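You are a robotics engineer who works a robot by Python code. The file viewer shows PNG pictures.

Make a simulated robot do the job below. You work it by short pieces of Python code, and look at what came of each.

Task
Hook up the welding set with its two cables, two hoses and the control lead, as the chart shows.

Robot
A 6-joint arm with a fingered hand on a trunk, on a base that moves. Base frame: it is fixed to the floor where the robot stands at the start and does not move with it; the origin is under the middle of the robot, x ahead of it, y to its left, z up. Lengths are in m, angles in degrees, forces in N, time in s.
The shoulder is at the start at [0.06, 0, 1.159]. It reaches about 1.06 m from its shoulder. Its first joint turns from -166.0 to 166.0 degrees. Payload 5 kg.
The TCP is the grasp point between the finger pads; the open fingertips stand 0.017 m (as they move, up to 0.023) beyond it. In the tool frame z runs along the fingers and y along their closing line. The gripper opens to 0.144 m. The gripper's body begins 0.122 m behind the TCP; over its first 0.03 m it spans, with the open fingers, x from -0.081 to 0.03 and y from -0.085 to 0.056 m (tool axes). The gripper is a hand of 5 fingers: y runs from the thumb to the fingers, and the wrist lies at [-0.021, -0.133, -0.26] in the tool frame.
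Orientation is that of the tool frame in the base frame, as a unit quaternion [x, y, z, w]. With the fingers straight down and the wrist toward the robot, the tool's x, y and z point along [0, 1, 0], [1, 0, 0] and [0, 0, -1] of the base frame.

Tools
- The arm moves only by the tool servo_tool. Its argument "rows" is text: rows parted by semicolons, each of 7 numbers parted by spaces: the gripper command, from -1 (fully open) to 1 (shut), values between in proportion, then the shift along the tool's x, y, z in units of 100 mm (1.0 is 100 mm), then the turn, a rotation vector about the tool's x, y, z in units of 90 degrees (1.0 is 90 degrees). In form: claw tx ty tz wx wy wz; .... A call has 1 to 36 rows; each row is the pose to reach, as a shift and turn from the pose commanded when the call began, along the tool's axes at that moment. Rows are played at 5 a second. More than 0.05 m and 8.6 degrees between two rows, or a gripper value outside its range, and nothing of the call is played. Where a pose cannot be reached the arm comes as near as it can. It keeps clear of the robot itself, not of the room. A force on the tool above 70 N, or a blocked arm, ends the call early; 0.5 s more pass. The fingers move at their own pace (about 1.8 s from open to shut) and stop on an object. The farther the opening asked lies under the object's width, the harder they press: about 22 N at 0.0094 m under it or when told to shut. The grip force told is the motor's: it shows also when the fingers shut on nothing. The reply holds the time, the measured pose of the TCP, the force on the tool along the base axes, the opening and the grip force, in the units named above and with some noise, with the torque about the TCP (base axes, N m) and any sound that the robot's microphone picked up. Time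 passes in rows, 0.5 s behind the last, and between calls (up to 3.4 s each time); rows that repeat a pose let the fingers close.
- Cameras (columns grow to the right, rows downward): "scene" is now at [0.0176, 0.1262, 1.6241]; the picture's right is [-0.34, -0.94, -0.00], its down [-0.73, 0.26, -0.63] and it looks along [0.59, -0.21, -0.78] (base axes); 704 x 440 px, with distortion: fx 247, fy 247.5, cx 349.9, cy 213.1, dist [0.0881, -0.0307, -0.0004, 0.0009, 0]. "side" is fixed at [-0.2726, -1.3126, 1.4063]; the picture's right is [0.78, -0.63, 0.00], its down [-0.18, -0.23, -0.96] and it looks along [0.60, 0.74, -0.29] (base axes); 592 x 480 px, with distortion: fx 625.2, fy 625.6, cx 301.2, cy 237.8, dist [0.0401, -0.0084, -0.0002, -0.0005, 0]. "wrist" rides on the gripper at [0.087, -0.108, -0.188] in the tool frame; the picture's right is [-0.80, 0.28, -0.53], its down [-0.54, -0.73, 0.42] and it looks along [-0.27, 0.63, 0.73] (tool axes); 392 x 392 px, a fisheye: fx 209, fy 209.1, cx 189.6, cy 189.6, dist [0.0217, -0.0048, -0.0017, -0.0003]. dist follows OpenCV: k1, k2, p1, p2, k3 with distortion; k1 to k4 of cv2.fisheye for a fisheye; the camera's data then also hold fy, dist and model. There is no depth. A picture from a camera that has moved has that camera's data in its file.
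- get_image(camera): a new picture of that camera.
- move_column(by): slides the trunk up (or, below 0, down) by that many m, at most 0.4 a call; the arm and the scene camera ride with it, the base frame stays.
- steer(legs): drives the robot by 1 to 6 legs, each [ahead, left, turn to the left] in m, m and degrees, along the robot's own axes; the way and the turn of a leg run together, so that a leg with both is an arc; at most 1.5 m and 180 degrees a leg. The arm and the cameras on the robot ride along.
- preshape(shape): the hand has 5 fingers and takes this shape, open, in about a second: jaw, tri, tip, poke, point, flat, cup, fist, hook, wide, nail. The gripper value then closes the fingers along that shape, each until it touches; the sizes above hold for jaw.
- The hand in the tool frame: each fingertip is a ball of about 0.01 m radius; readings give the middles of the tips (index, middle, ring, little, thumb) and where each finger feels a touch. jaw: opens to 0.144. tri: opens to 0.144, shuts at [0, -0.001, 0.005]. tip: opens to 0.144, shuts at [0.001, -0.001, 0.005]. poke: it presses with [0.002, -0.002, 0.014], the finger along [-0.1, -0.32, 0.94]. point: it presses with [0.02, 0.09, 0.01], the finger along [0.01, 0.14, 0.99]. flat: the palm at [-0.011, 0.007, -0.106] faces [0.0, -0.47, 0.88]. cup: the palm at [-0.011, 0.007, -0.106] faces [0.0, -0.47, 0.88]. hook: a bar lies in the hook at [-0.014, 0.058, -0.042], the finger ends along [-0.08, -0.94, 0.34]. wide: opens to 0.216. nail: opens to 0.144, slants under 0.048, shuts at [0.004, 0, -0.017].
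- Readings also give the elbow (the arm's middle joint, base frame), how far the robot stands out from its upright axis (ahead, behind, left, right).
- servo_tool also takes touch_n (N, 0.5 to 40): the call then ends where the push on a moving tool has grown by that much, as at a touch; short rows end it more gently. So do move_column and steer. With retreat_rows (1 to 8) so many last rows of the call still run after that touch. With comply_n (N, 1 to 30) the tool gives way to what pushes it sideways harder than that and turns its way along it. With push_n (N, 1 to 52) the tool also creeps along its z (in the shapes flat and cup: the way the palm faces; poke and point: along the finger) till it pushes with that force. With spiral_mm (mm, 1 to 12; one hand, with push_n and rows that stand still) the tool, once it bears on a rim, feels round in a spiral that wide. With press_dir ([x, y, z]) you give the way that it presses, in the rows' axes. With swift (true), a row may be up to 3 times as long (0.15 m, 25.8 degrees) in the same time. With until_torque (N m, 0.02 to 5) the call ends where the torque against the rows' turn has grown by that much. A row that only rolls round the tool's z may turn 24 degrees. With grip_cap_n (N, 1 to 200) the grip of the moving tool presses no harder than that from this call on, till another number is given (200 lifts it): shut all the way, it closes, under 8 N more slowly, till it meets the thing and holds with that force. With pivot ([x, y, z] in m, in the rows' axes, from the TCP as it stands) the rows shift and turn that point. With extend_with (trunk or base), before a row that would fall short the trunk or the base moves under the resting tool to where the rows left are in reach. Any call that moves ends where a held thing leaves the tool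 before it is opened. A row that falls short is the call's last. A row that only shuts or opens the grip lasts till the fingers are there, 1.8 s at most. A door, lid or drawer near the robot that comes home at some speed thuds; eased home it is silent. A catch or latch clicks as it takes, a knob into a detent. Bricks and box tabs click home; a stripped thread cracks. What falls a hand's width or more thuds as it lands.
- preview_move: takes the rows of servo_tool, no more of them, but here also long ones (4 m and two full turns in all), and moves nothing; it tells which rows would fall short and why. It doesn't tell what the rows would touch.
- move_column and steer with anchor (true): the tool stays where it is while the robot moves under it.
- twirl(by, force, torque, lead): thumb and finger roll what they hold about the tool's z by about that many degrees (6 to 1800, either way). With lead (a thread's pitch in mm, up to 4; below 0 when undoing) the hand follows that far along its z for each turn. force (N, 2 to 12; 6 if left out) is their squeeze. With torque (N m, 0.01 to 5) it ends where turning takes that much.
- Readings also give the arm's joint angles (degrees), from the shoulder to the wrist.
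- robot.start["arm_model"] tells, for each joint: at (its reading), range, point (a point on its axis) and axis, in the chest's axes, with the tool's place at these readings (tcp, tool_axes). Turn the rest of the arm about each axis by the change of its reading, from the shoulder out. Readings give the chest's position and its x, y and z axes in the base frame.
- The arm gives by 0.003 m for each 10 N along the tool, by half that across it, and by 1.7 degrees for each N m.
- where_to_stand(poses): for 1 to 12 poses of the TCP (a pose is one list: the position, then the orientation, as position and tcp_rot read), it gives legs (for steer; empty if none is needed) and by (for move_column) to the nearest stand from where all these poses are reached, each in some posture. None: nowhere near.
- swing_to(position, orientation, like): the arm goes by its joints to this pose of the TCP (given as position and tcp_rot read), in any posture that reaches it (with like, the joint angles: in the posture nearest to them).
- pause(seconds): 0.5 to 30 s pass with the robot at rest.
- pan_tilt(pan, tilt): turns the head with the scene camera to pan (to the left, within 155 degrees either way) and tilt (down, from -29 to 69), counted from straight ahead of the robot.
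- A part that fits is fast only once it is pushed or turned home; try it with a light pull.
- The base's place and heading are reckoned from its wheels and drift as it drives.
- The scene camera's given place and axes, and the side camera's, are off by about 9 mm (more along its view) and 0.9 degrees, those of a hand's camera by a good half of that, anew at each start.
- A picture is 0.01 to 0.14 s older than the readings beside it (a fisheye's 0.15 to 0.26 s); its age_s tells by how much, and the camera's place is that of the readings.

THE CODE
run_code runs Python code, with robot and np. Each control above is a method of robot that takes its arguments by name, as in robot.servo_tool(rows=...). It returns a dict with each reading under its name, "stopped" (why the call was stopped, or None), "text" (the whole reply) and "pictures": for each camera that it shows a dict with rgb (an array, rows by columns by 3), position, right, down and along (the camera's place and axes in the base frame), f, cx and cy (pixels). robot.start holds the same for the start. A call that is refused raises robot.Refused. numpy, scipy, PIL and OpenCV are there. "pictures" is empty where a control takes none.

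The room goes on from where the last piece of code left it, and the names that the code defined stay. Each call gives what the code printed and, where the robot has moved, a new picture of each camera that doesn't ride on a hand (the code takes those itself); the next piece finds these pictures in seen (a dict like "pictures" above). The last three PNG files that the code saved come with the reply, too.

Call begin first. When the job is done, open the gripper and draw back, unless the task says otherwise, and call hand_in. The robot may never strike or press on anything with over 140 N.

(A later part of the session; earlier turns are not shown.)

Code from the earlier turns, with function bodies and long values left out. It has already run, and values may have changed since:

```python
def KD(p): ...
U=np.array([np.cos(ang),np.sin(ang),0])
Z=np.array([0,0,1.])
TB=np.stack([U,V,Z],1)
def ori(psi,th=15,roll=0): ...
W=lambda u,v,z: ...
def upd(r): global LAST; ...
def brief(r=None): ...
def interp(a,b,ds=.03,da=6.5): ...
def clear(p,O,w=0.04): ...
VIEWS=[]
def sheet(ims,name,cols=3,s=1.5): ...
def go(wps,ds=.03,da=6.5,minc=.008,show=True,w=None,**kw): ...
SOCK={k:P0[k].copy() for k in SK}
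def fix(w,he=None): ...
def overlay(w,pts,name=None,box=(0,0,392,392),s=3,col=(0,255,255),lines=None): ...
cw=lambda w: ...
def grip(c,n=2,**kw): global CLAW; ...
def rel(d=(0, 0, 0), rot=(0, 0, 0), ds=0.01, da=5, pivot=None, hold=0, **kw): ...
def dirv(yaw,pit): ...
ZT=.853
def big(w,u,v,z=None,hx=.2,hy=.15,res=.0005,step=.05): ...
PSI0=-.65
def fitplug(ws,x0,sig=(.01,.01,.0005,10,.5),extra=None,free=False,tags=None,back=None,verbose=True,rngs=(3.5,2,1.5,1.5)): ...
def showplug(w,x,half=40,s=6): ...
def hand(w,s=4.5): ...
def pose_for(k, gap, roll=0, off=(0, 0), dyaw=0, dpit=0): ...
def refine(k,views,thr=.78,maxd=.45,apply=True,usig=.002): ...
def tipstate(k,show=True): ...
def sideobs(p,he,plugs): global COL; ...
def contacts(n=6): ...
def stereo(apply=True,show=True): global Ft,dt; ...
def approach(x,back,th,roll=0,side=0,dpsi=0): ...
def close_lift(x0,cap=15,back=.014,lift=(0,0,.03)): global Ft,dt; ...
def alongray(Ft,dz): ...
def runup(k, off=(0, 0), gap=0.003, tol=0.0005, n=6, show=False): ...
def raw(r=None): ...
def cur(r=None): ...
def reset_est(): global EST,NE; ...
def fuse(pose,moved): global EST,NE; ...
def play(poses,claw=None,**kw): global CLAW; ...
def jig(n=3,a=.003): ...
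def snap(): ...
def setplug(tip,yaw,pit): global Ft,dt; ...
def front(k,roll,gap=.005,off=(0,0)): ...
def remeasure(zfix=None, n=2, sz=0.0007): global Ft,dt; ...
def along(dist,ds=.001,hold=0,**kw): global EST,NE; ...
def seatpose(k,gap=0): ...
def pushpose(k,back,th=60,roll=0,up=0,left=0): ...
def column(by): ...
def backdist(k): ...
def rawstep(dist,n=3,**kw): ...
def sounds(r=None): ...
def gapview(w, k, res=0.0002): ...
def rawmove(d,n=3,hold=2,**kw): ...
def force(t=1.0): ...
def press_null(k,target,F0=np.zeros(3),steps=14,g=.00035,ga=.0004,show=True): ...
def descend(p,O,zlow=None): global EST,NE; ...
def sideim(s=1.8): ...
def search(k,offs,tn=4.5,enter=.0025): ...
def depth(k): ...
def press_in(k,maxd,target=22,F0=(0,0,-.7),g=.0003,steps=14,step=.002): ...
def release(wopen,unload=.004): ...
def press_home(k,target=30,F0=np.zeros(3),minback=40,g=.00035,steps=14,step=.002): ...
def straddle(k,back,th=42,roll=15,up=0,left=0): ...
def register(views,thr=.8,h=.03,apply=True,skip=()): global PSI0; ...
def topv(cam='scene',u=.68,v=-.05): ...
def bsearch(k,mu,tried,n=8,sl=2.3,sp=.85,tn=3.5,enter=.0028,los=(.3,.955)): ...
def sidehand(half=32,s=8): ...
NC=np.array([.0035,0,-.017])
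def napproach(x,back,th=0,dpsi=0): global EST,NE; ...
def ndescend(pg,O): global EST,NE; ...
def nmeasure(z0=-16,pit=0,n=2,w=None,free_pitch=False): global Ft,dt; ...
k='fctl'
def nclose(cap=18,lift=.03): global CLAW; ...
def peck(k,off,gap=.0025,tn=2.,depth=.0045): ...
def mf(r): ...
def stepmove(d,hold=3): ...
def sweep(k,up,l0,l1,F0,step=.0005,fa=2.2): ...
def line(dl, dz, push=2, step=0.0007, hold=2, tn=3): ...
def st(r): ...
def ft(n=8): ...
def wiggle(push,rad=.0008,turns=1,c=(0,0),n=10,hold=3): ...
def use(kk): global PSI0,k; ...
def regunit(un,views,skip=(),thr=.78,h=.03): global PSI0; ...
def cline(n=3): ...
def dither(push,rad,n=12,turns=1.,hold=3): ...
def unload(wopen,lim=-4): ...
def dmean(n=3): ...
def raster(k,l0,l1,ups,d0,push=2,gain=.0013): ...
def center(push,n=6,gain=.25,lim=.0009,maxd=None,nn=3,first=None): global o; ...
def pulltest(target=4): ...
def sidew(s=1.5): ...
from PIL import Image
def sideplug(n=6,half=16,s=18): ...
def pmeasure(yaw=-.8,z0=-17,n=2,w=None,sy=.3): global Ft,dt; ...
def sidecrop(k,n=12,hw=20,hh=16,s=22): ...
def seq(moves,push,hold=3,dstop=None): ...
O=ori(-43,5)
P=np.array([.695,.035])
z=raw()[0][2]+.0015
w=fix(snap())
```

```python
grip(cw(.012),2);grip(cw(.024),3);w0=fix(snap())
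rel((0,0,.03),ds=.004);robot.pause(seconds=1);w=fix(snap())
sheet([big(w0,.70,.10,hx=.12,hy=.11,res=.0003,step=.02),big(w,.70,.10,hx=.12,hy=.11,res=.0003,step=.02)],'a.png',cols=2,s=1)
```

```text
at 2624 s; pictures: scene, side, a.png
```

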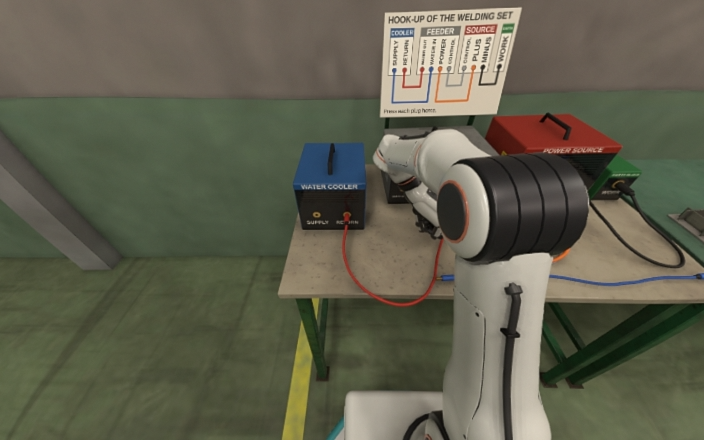

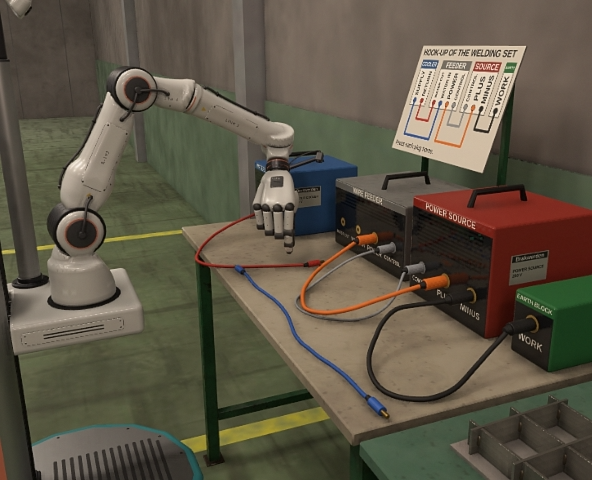

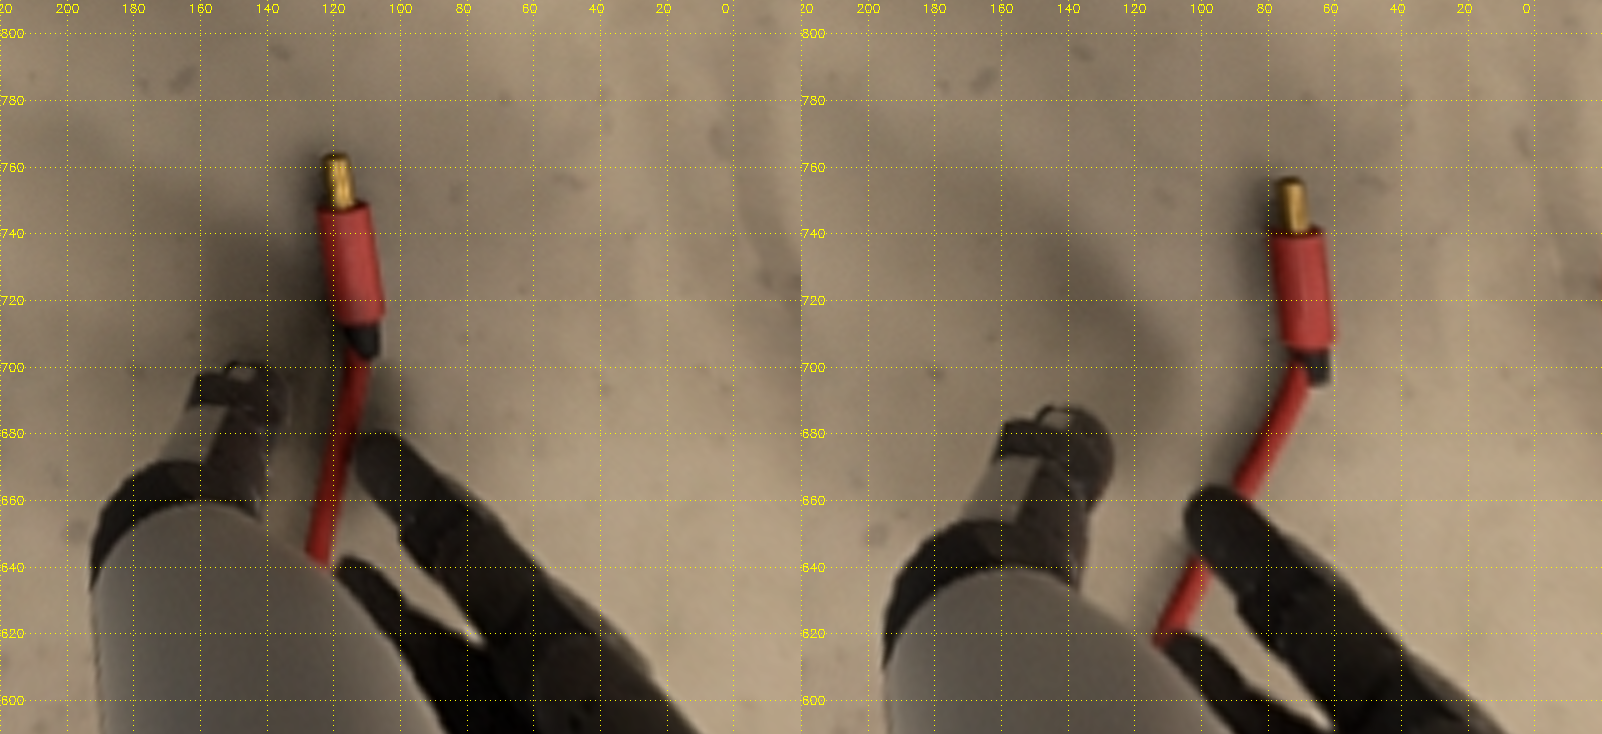

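```python
go([(W(.70,.10,.93),ori(-10,9))],ds=.02,da=6,show=False)
upd(robot.preshape(shape='nail'));grip(cw(.025),3,grip_cap_n=12)
w=fix(snap())
x=fitplug([w],[.741,.071,ZT+.0072,6,0],back=None,rngs=(9,7,5,3.5,2,1.5,1.5));i0=np.asarray(showplug(w,x))
pg,O=napproach(x,.022,th=9)
w=fix(snap());x=fitplug([w],x,back=None,rngs=(5,3.5,2,1.5,1.5));i1=np.asarray(showplug(w,x))
sheet([i0,i1,sidehand(half=40,s=6)],'a.png',cols=3,s=1.2);brief()
```

```text
plug red [ 0.7409  0.0698  0.8603  6.3015 -0.0217] n [58] cost 7.3 
clear ((0.074, 'feed', 17), -0.0225)
plug red [ 0.7404  0.0714  0.8604  5.9516 -0.0537] n [47] cost 6.3 
t 2634.0 uvz [0.7177 0.0683 0.8792] psi 6.2 th 9.1 roll -0.1 F [ 0.1 -0.   0.2] T [-0.01  0.03  0.  ] w 0.0243 gf 0.0 q [1.2, 12.3, 0.0, 111.0, -63.5, 61.9, 96.8] stop None
at 2634 s; pictures: scene, side, a.png
```

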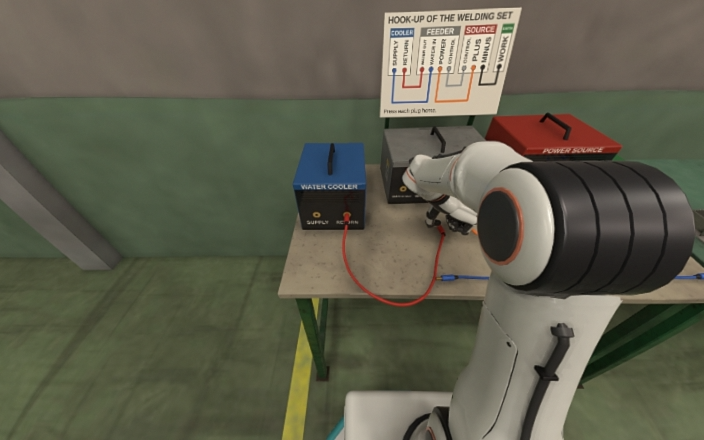

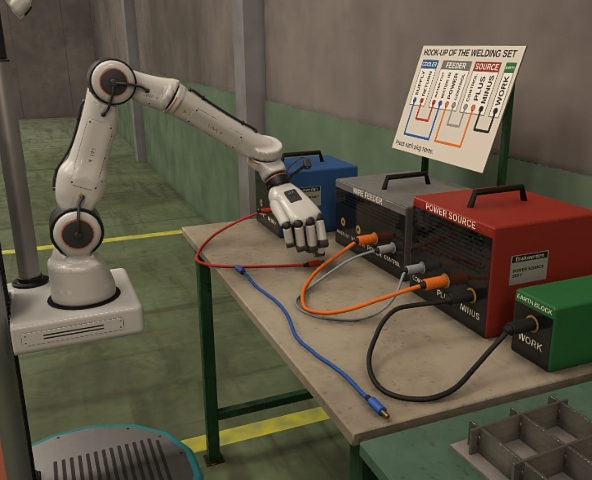

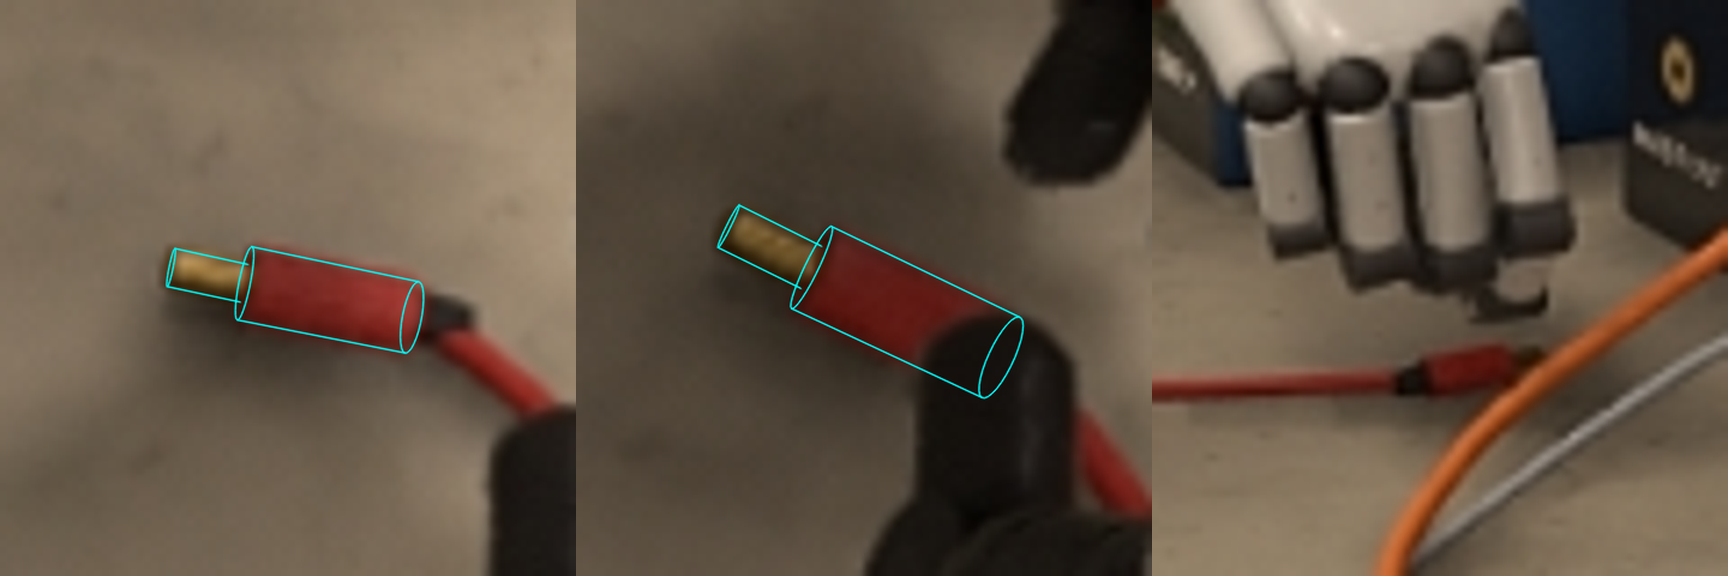

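```python
d=dirv(x[3],0)@TB;O=ori(x[3],9);pg=(TB@(x[:3]-d*.022)-O@NC)@TB
ndescend(pg,O)
w1=nclose(12,lift=.012)
Ft=np.array([.0255,0,-.012]);dt=np.array([np.cos(.157),0,np.sin(.157)])
i0=nmeasure(-15.3,9,n=2);YAW=np.degrees(np.arcsin(dt[1]))
use('wout');SOCK[k]=SOCK[k]+Z*(.926-SOCK[k][2])
for roll in (-10,0,10,20): print(roll,[clear(*pose_for(k,g,roll,dpit=3),.02)[0] for g in (.1,.05,0,-.011)])
sheet([i0],'a.png',cols=3,s=1.2)
```

```text
t 2639.7 uvz [0.7179 0.07   0.8439] psi 6.2 th 9.1 roll -0.1 F [ 0.5 -0.1  1.3] T [-0.    0.01 -0.02] w 0.0238 gf 0.0 q [0.9, 15.1, 0.0, 112.9, -65.1, 58.3, 102.6] stop stopped in row 20: the force on the tool changed by as much as was asked; the commanded pose now lies on the row's line, as far along as the tool got
   >> touch: [-, -, -, -, [-0.0028, -0.015, -0.0068]]
   >> stopped in row 20: the force on the tool changed by as much as was asked; the commanded pose now lies on the row's line, as far along as the tool got
t 2642.6 uvz [0.7191 0.0691 0.842 ] psi 6.2 th 9.1 roll -0.1 F [-0.6  0.2  3.1] T [-0.01 -0.01  0.  ] w 0.0114 gf 4.7 q [0.9, 15.3, 0.0, 112.8, -65.3, 58.2, 102.9] stop None
   >> touch: [[0.0044, 0.0081, -0.013], -, -, -, [0.0017, -0.0094, -0.0125]]
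   contacts [[4.0, 6.7, -16.4], [nan, nan, nan], [3.0, -9.0, -15.0]] tips [[5.0, 14.7, -16.6], [-12.1, -3.3, -82.8], [3.6, -16.7, -19.5]] w 10.9
t 2646.0 uvz [0.7187 0.0691 0.8536] psi 6.2 th 9.1 roll -0.1 F [ 0.3 -0.9 -0.2] T [0.03 0.02 0.02] w 0.0104 gf 12.0 q [0.9, 14.4, 0.0, 112.3, -64.7, 59.3, 101.1] stop None
   >> touch: [[0.0041, 0.0058, -0.0163], -, -, -, [0.0022, -0.0088, -0.0163]]
   contacts [[3.9, 6.0, -15.7], [nan, nan, nan], [2.9, -9.1, -15.8]] tips [[5.0, 14.7, -16.6], [-12.1, -3.3, -82.8], [3.6, -16.7, -19.5]] w 10.4
   in hand F [ 24.9  -2.  -11.9] tip [39.2 -2.9 -9.7] yaw -3.6 pitch 9.0 pinch y -0.6
-10 [(0.021, 'cool', 17), (0.0008, 'cool', 16), (-0.0007, 'cool', 16), (-0.001, 'cool', 16)]
0 [(0.0484, 'cool', 16), (0.0309, 'cool', 16), (0.0143, 'feed', 0), (0.0033, 'feed', 0)]
10 [(0.0704, 'cool', 9), (0.0593, 'feed', 17), (0.0142, 'feed', 0), (0.0032, 'feed', 0)]
20 [(0.0885, 'cool', 9), (0.0642, 'feed', 0), (0.0142, 'feed', 0), (0.0032, 'feed', 0)]
at 2649 s; pictures: scene, side, a.png
```

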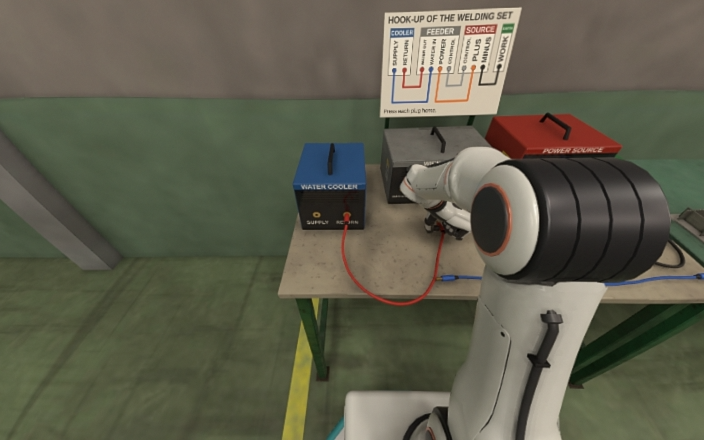

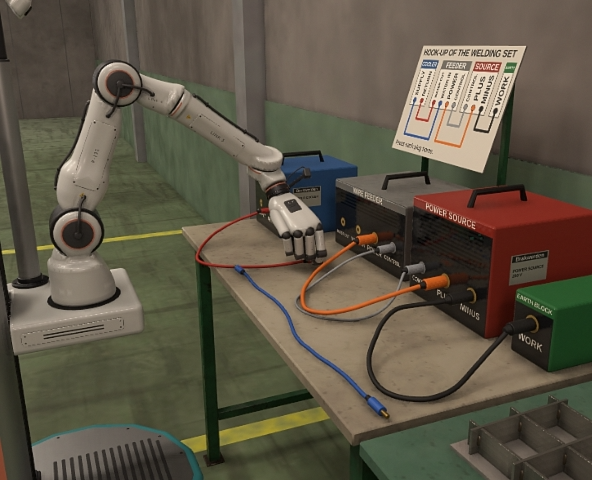

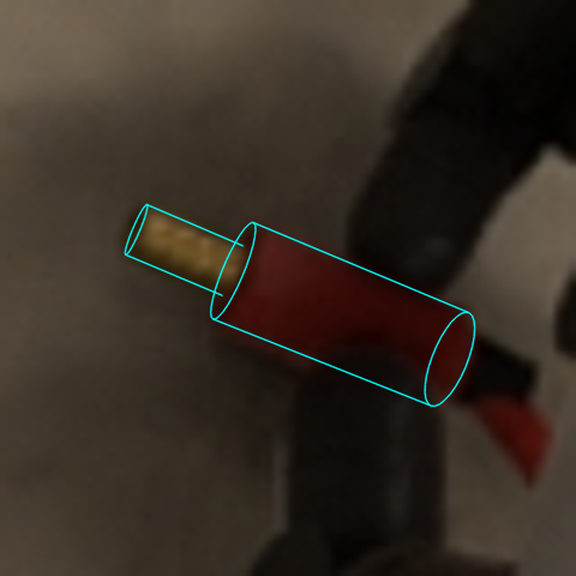

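```python
roll=5
i1=nmeasure(-15.7,9,w=w1)
go([(W(.725,.10,.875),ori(2,9)),pose_for(k,.10,roll)],ds=.012,da=4,minc=.003);jig(1)
v1=fix(snap());n1=len(VIEWS)-1
i1=nmeasure(-15.7,9,w=v1)
a,b=sideplug(half=22,s=14)
go([pose_for(k,.075,roll)],ds=.012,da=4,minc=.003,show=False);jig(1)
v2=fix(snap());n2=len(VIEWS)-1
i2=nmeasure(-15.7,9,w=v2)
refine(k,[n1,n2],zsig=.0005,apply=False)
sheet([i1,a,v2['rgb']],'a.png',cols=3,s=1);contacts(1)
```

```text
in hand F [ 25.1  -2.1 -12.3] tip [ 39.4  -3.  -10. ] yaw -3.6 pitch 9.0 pinch y -0.7
t 2651.4 uvz [0.7286 0.1771 0.9111] psi -2.9 th 8.5 roll 5.2 F [ 0.2 -0.4 -0.8] T [-0.04 -0.02  0.01] w 0.0104 gf 11.8 q [-9.6, 14.9, 0.0, 101.0, -58.5, 80.2, 96.9] stop None
   >> touch: [[0.004, 0.0066, -0.0155], -, -, -, [0.0028, -0.0097, -0.0159]]
   in hand F [ 24.8  -1.5 -12.3] tip [ 39.1  -1.8 -10.1] yaw -1.1 pitch 9.0 pinch y -1.1
   in hand F [ 24.8  -1.5 -12.3] tip [ 39.1  -1.8 -10.1] yaw -1.0 pitch 9.0 pinch y -1.2
refine wout [318, 319] shift [-0.6 -0.1 -0.1] sd [0.4 0.4 0.5] res [-0.4 -0.2  0.3  0.2]
    [0.8667 0.1802 0.926 ]
   contacts [[3.7, 7.0, -16.1], [nan, nan, nan], [3.7, -8.8, -16.9]] tips [[3.8, 13.7, -16.4], [-12.0, -3.1, -83.7], [4.0, -16.1, -18.3]] w 9.7
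at 2656 s; pictures: scene, side, a.png
```

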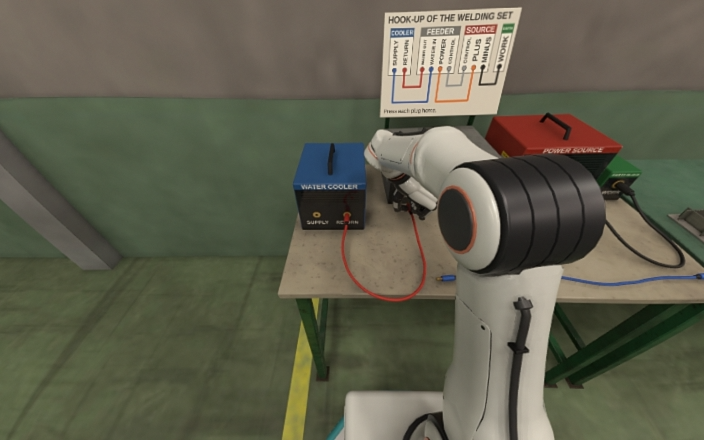

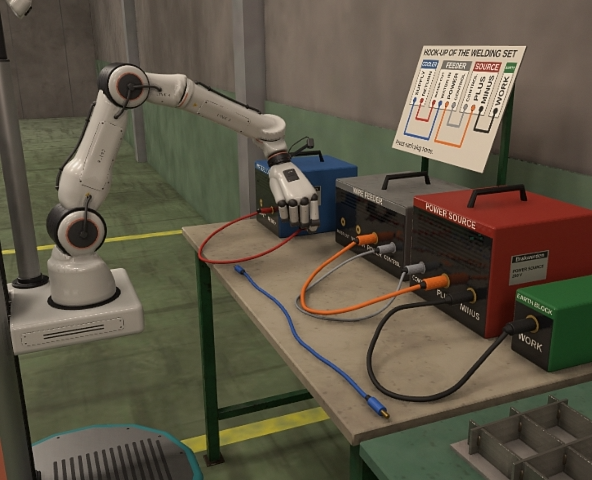

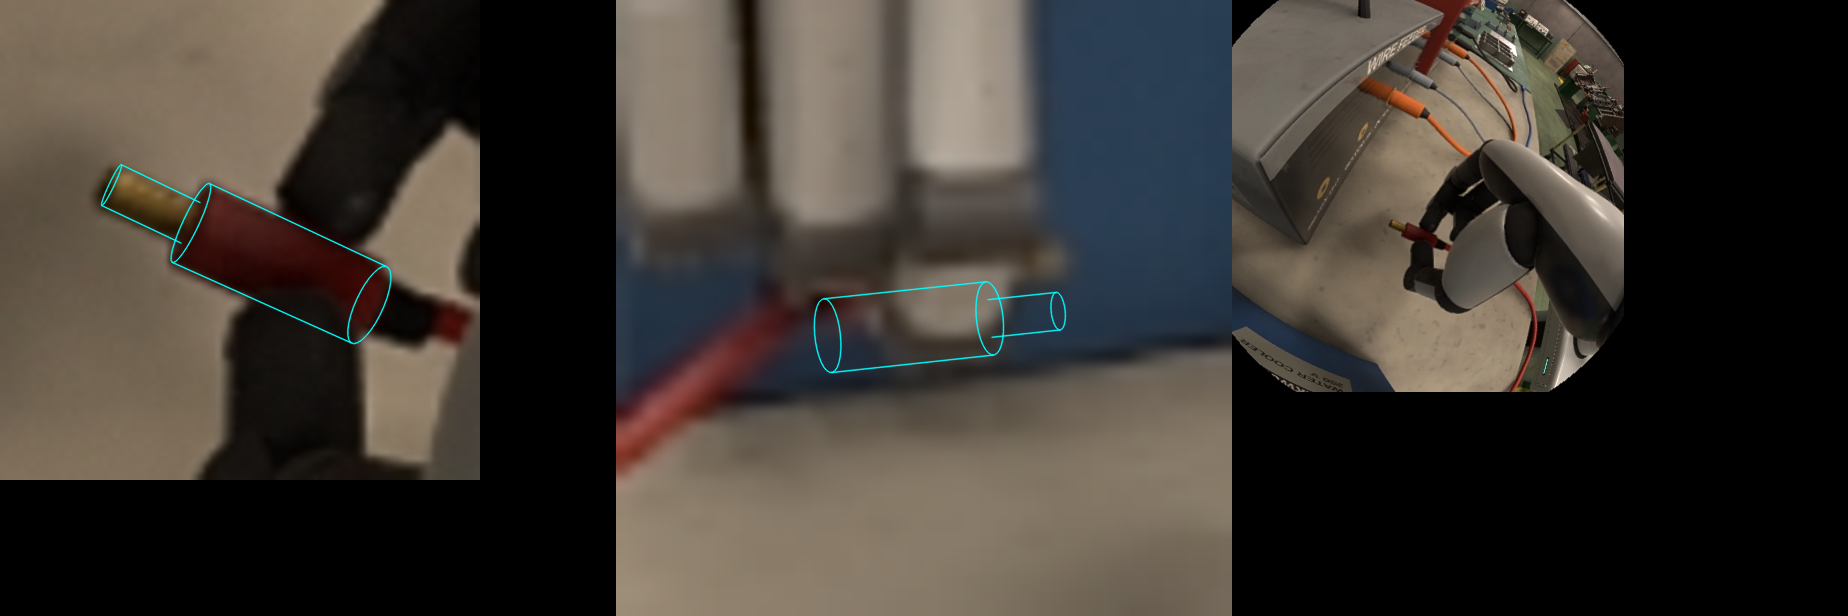

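```python
refine(k,[n1,n2],zsig=.0005,apply=True)
pmeasure(yaw=-3,z0=-15.9,w=v2)
roll=0;DP=2
go([pose_for(k,.035,roll,(.0008,0),dpit=DP),pose_for(k,.009,roll,(.0008,0),dpit=DP)],ds=.01,da=4,show=False,minc=.003);jig(1)
play(interp(cur(),pose_for(k,.005,roll,(.0008,0),dpit=DP),ds=.002));jig(1);tipstate(k);brief()
sheet([sidecrop(k)],'a.png',cols=2,s=1)
```

```text
refine wout [318, 319] shift [-0.6 -0.1 -0.1] sd [0.4 0.4 0.5] res [-0.4 -0.2  0.3  0.2]
    [0.8661 0.1801 0.9259]
   in hand F [ 25.1  -2.2 -13.7] tip [ 39.5  -3.  -12.3] yaw -3.0 pitch 5.7 pinch y -1.1
   tip depth -4.8 left 0.9 up 0.3 mm  yaw -0.0 pitch 2.0
t 2660.2 uvz [0.8234 0.1792 0.9087] psi -1.5 th 7.7 roll 0.4 F [-0.8 -0.4 -0.5] T [ 0.02  0.03 -0.02] w 0.01 gf 12.0 q [-10.2, 31.2, 0.0, 79.1, -65.2, 88.9, 90.2] stop None
   >> touch: [[0.004, 0.0072, -0.0156], -, -, -, [0.0026, -0.0087, -0.0159]]
at 2660 s; pictures: scene, side, a.png
```

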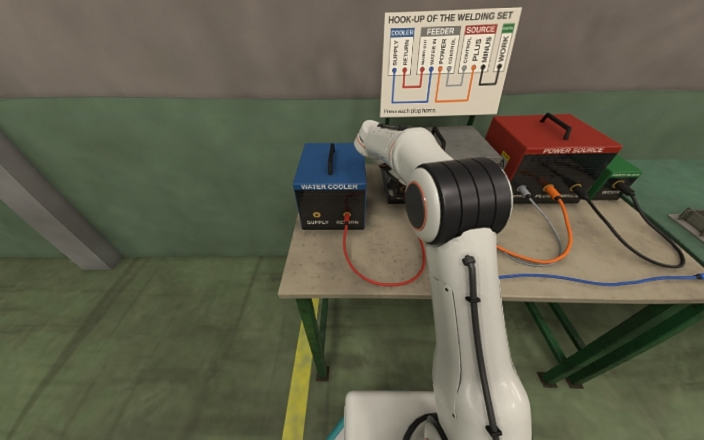

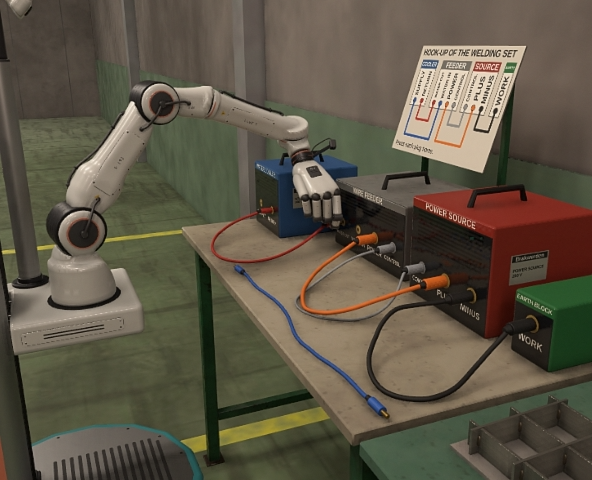

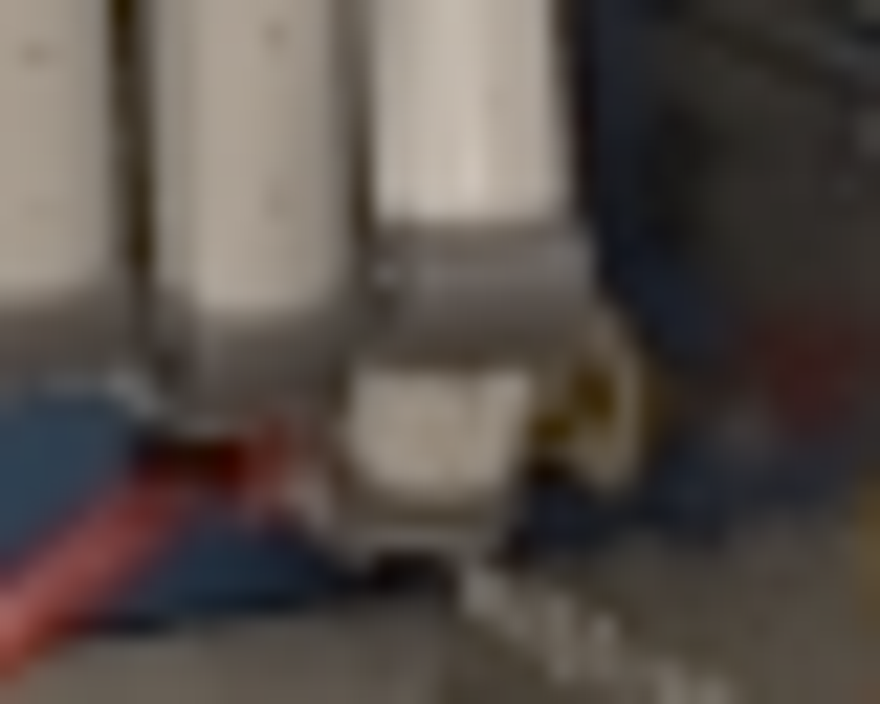

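```python
F0,T0=ft(3);print(F0,T0)
d_,stp=peck(k,(.0008,.0008),depth=.006)
contacts(2)
sheet([sidecrop(k)],'a.png',cols=2,s=1);brief()
```

```text
[-0.1019 -0.1027 -0.4   ] [-0.0179  0.0017 -0.0133]
peck [0.8 0.8] -> depth 3.4 (left 1.0 up 1.1) F [-1.1  0.   0.2] it 0 stop w 0.01 []
   contacts [[3.6, 6.8, -16.1], [nan, nan, nan], [2.8, -9.2, -16.3]] tips [[3.8, 13.7, -16.4], [-12.0, -3.1, -83.7], [3.2, -17.4, -18.0]] w 10.0
t 2669.2 uvz [0.8319 0.179  0.9101] psi -1.5 th 7.7 roll 0.3 F [-0.7  0.3  0. ] T [ 0.02 -0.01 -0.01] w 0.01 gf 11.7 q [-10.1, 32.4, 0.0, 77.0, -65.4, 89.6, 89.4] stop None
   >> touch: [[0.0039, 0.007, -0.0161], -, -, -, [0.0029, -0.0091, -0.0167]]
at 2669 s; pictures: scene, side, a.png
```

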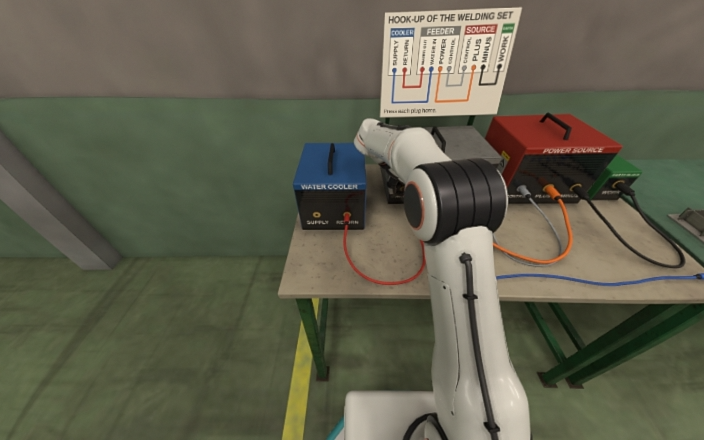

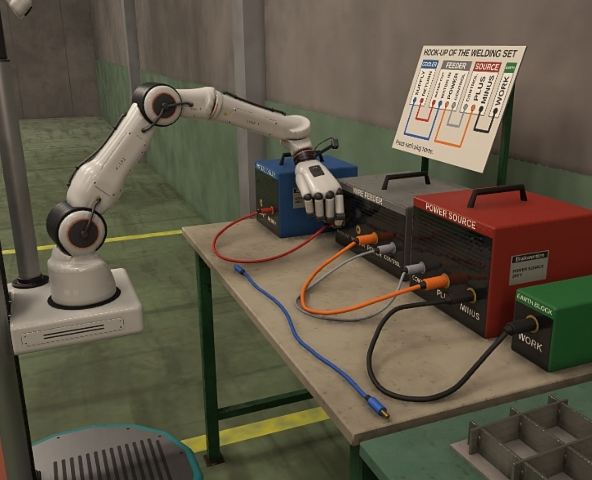

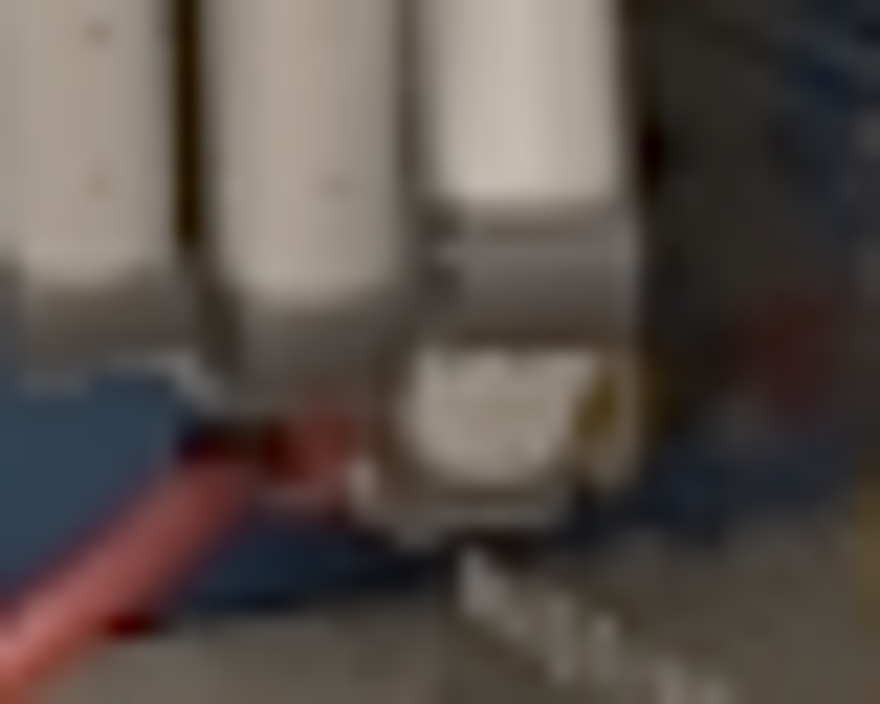

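```python
seq([(0,1.2)],3,hold=4)
seq([(0,0)],6,hold=6)
seq([(0,0)],8,hold=6)
contacts(2)
sheet([sidecrop(k)],'a.png',cols=2,s=1)
```

```text
(0, 1.2)  tip [3.2 1.2 2.8] F [-3.3 -0.3 -0.6] T [-0.01 -0.02 -0.01] w 0.01  []
(0, 0)  tip [3.3 0.4 2.3] F [-4.4 -0.5 -0.2] T [ 0.03 -0.06 -0.01] w 0.01  []
(0, 0)  tip [5.7 0.3 3.4] F [-6.4 -0.5 -0.1] T [-0.   -0.1   0.01] w 0.0097  []
   contacts [[3.9, 7.0, -16.0], [nan, nan, nan], [3.2, -7.6, -16.2]] tips [[3.8, 13.7, -16.4], [-12.0, -3.1, -83.7], [3.2, -17.4, -18.0]] w 9.7
at 2674 s; pictures: scene, side, a.png
```

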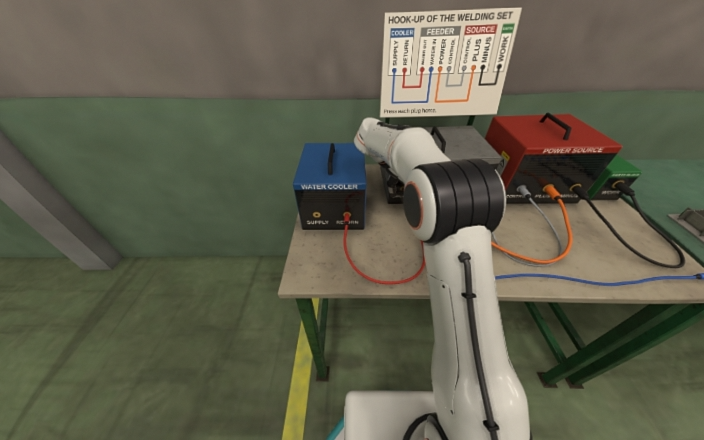

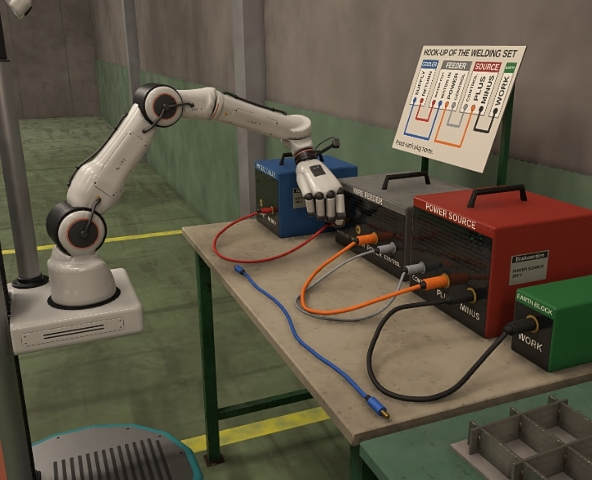

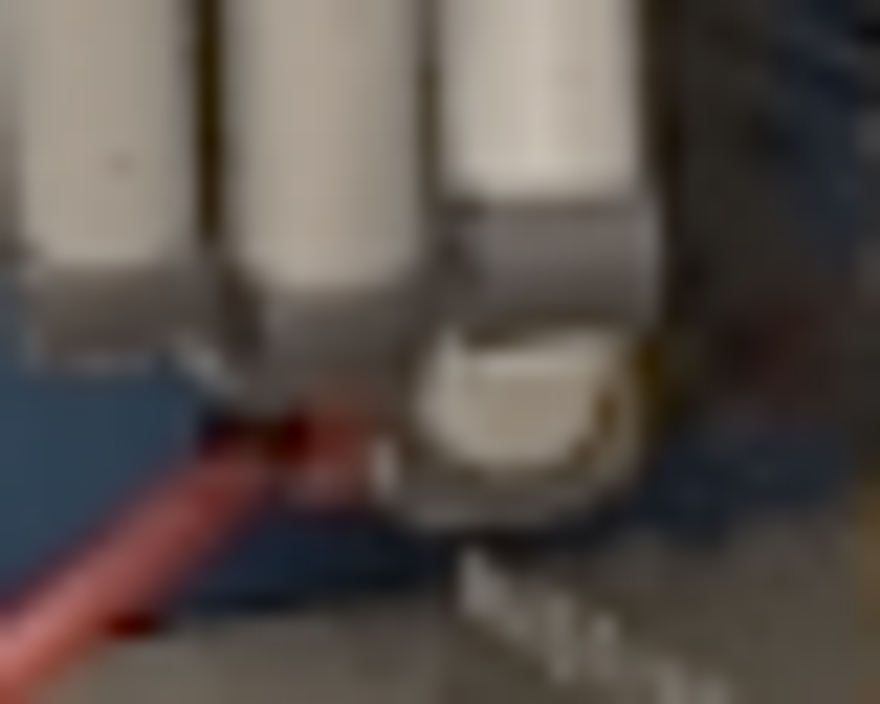

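```python
seq([(-.3,0)],9,hold=7)
grip(1,2,grip_cap_n=22)
seq([(0,0)],11,hold=6)
C=contacts(3);Ps=[]
for i in range(3):
    r=upd(robot.pause(seconds=.5));p,O=raw();Ps.append(p+O@((C[0]+C[2])/2000))
pa=np.mean(Ps,0);nn=dirv(PSI0,0);ax=pa+nn*((SOCK[k]-pa)@nn)
print('axis',ax@TB,'sock',SOCK[k]@TB,clear(*raw(),.02))
sheet([sidecrop(k)],'a.png',cols=2,s=1)
```

```text
(-0.3, 0)  tip [8.2 0.  3.8] F [-5.1  0.1 -0.1] T [ 0.03 -0.06  0.03] w 0.0102  []
(0, 0)  tip [ 9.9 -0.3  2.7] F [-10.1  -1.3   0. ] T [ 0.03 -0.16 -0.07] w 0.009  []
   contacts [[5.9, 7.3, -15.1], [nan, nan, nan], [4.3, -7.8, -15.7]] tips [[6.6, 13.4, -16.4], [-12.3, -4.0, -84.3], [3.9, -16.9, -19.3]] w 8.8
axis [0.8661 0.1792 0.9269] sock [0.8661 0.1801 0.9259] ((0.0058, 'feed', 0), 0.0416)
at 2682 s; pictures: scene, side, a.png
```

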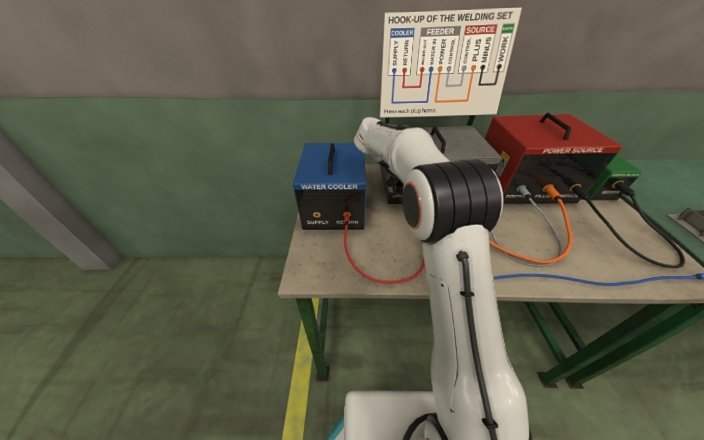

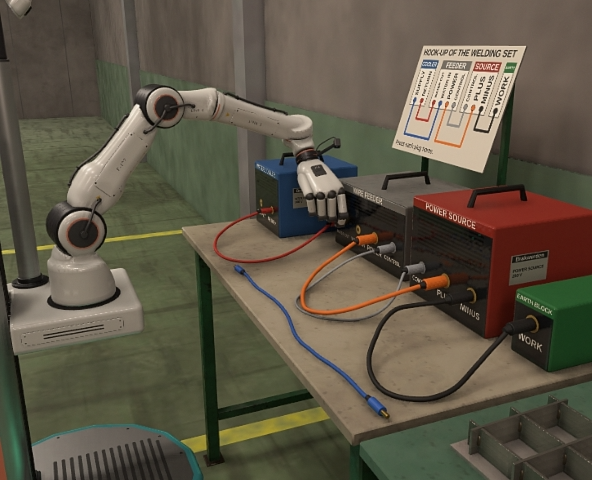

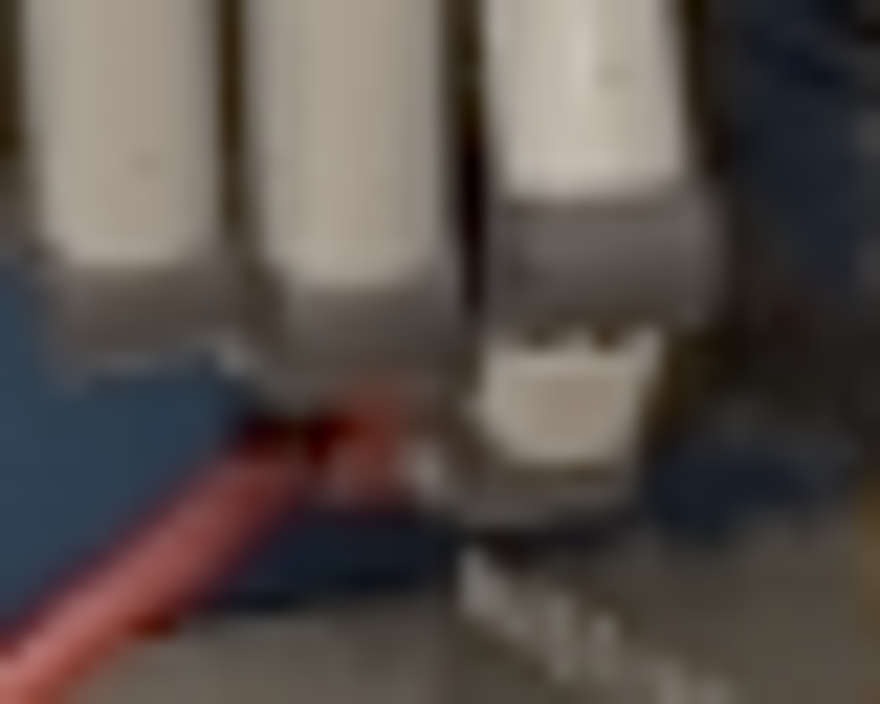

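```python
SOCK[k]=ax-Z*.0005
tipx=(cur()[1]@(Ft+dt*.0145))@dirv(PSI0,0)
o=np.array([.003,0]);res=None
for push,n in ((12,2),(16,2),(19,3)):
    res=center(push,n=n,gain=.22,lim=.0007,maxd=-tipx+.0145)
    if res: break
print(res,depth(k),clear(*raw(),.02));brief()
sheet([sidecrop(k)],'a.png',cols=2,s=1)
```

```text
12 [-0.7 -0. ] []  tcp-S [-26.8  -0.2 -15.9] F [-12.7   0.9   0.7] line at socket: left 2.0 up 2.4 touch [[6.0, 7.0, -16.0], [5.0, -8.0, -16.0]] []
12 [-0.4 -0.5] []  tcp-S [-27.5   0.7 -14.7] F [-10.3   2.1   1.2] line at socket: left 5.2 up 2.3 touch [[5.0, 6.0, -15.0], [4.0, -9.0, -16.0]] []
16 [-0.7 -0.5] []  tcp-S [-25.3  -1.  -15.5] F [-15.2   2.5   1.4] line at socket: left 2.2 up 3.3 touch [[4.0, 6.0, -15.0], [5.0, -9.0, -17.0]] []
16 [-0.5 -0.7] []  tcp-S [-24.9  -0.7 -16.1] F [-16.    2.3   2.1] line at socket: left 0.7 up 1.4 touch [[4.0, 6.0, -16.0], [4.0, -9.0, -16.0]] []
19 [-0.1 -0.3] []  tcp-S [-21.9  -1.9 -16.1] F [-14.3   3.    2.9] line at socket: left -6.3 up 0.4 touch [[4.0, 7.0, -16.0], [0.0, -9.0, -16.0]] []
deep 0.015568447395646985 ((0.0004, 'feed', 0), 0.041)
t 2697.9 uvz [0.8442 0.1774 0.9103] psi -1.6 th 8.0 roll 0.2 F [-14.4   3.    2.7] T [-0.06 -0.29  0.01] w 0.0091 gf 21.9 q [-9.8, 34.6, 0.0, 73.6, -65.5, 90.6, 88.3] stop None
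   >> touch: [[0.0036, 0.0069, -0.016], -, -, -, [0.0002, -0.0091, -0.0161]]
at 2698 s; pictures: scene, side, a.png
```

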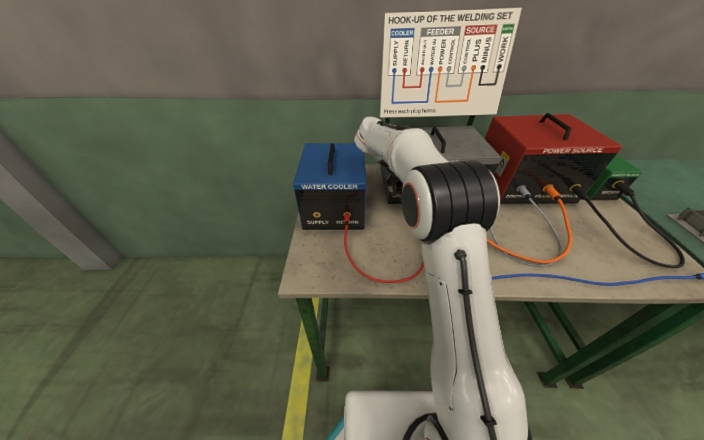

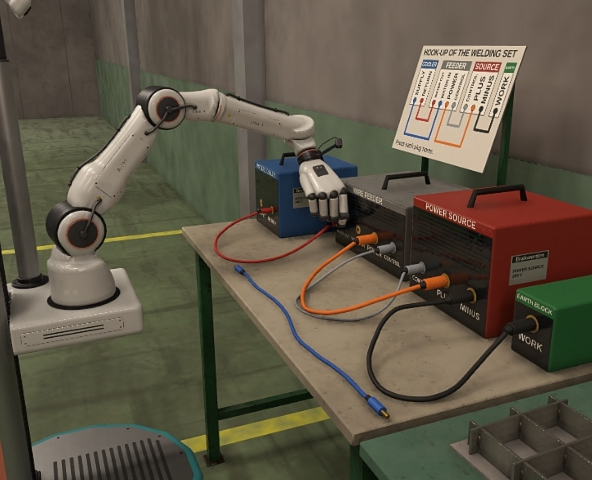

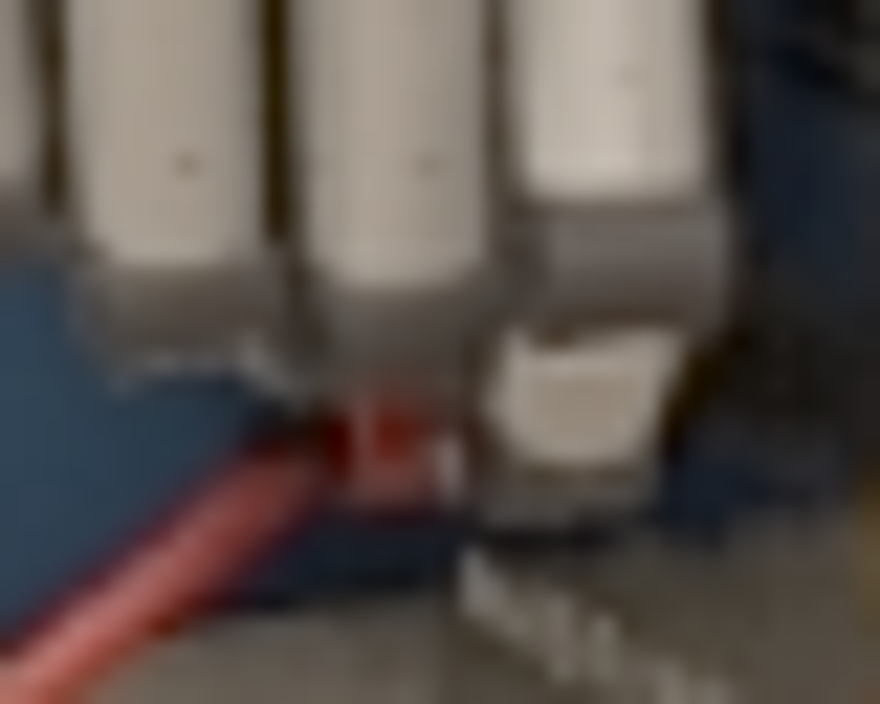

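```python
unload(.03)
go([(cur()[0]-U*.04+Z*.01,ori(0,30,0))],ds=.015,da=5);jig(1)
w=fix(snap());g0=gapview(w,k)
upd(robot.preshape(shape='tip'));grip(cw(.028),3,grip_cap_n=16)
SOCK[k]=W(.8661,.1796,.926)
print(clear(*pushpose(k,.052,38,12,-.001),.028))
straddle(k,.052,th=38,roll=12,up=0)
F0,T0=ft(6);w0=fix(snap())
sheet([g0,np.asarray(hand(w0)),sidecrop(k,s=16)],'a.png',cols=3,s=1);print(F0,T0)
```

```text
t 2708.6 uvz [0.815  0.175  0.9583] psi -1.5 th 7.9 roll 0.2 F [-0.1  0.3 -1. ] T [-0.03  0.    0.  ] w 0.0284 gf 0.0 q [-10.0, 27.7, 0.0, 77.3, -66.6, 94.1, 84.7] stop None
t 2710.2 uvz [0.7734 0.1759 0.9693] psi 0.1 th 29.8 roll -0.2 F [-0.7 -0.   0.7] T [-0.02  0.03  0.  ] w 0.0284 gf 0.1 q [-12.9, 8.3, 0.0, 108.3, -71.7, 67.6, 122.2] stop None
camera ahead of panel by -0.106, dist 0.286
((0.033, 'feed', 0), 0.0479)
t 2724.9 uvz [0.8112 0.1756 0.9283] psi -7.4 th 36.8 roll 12.0 F [-0.7 -0.9  0.3] T [ 0.01 -0.02  0.  ] w 0.0246 gf 0.0 q [-7.2, 10.4, 0.0, 111.9, -64.4, 45.9, 136.5] stop None
[-0.0312 -0.1012  0.06  ] [0.0043 0.003  0.0033]
at 2728 s; pictures: scene, side, a.png
```

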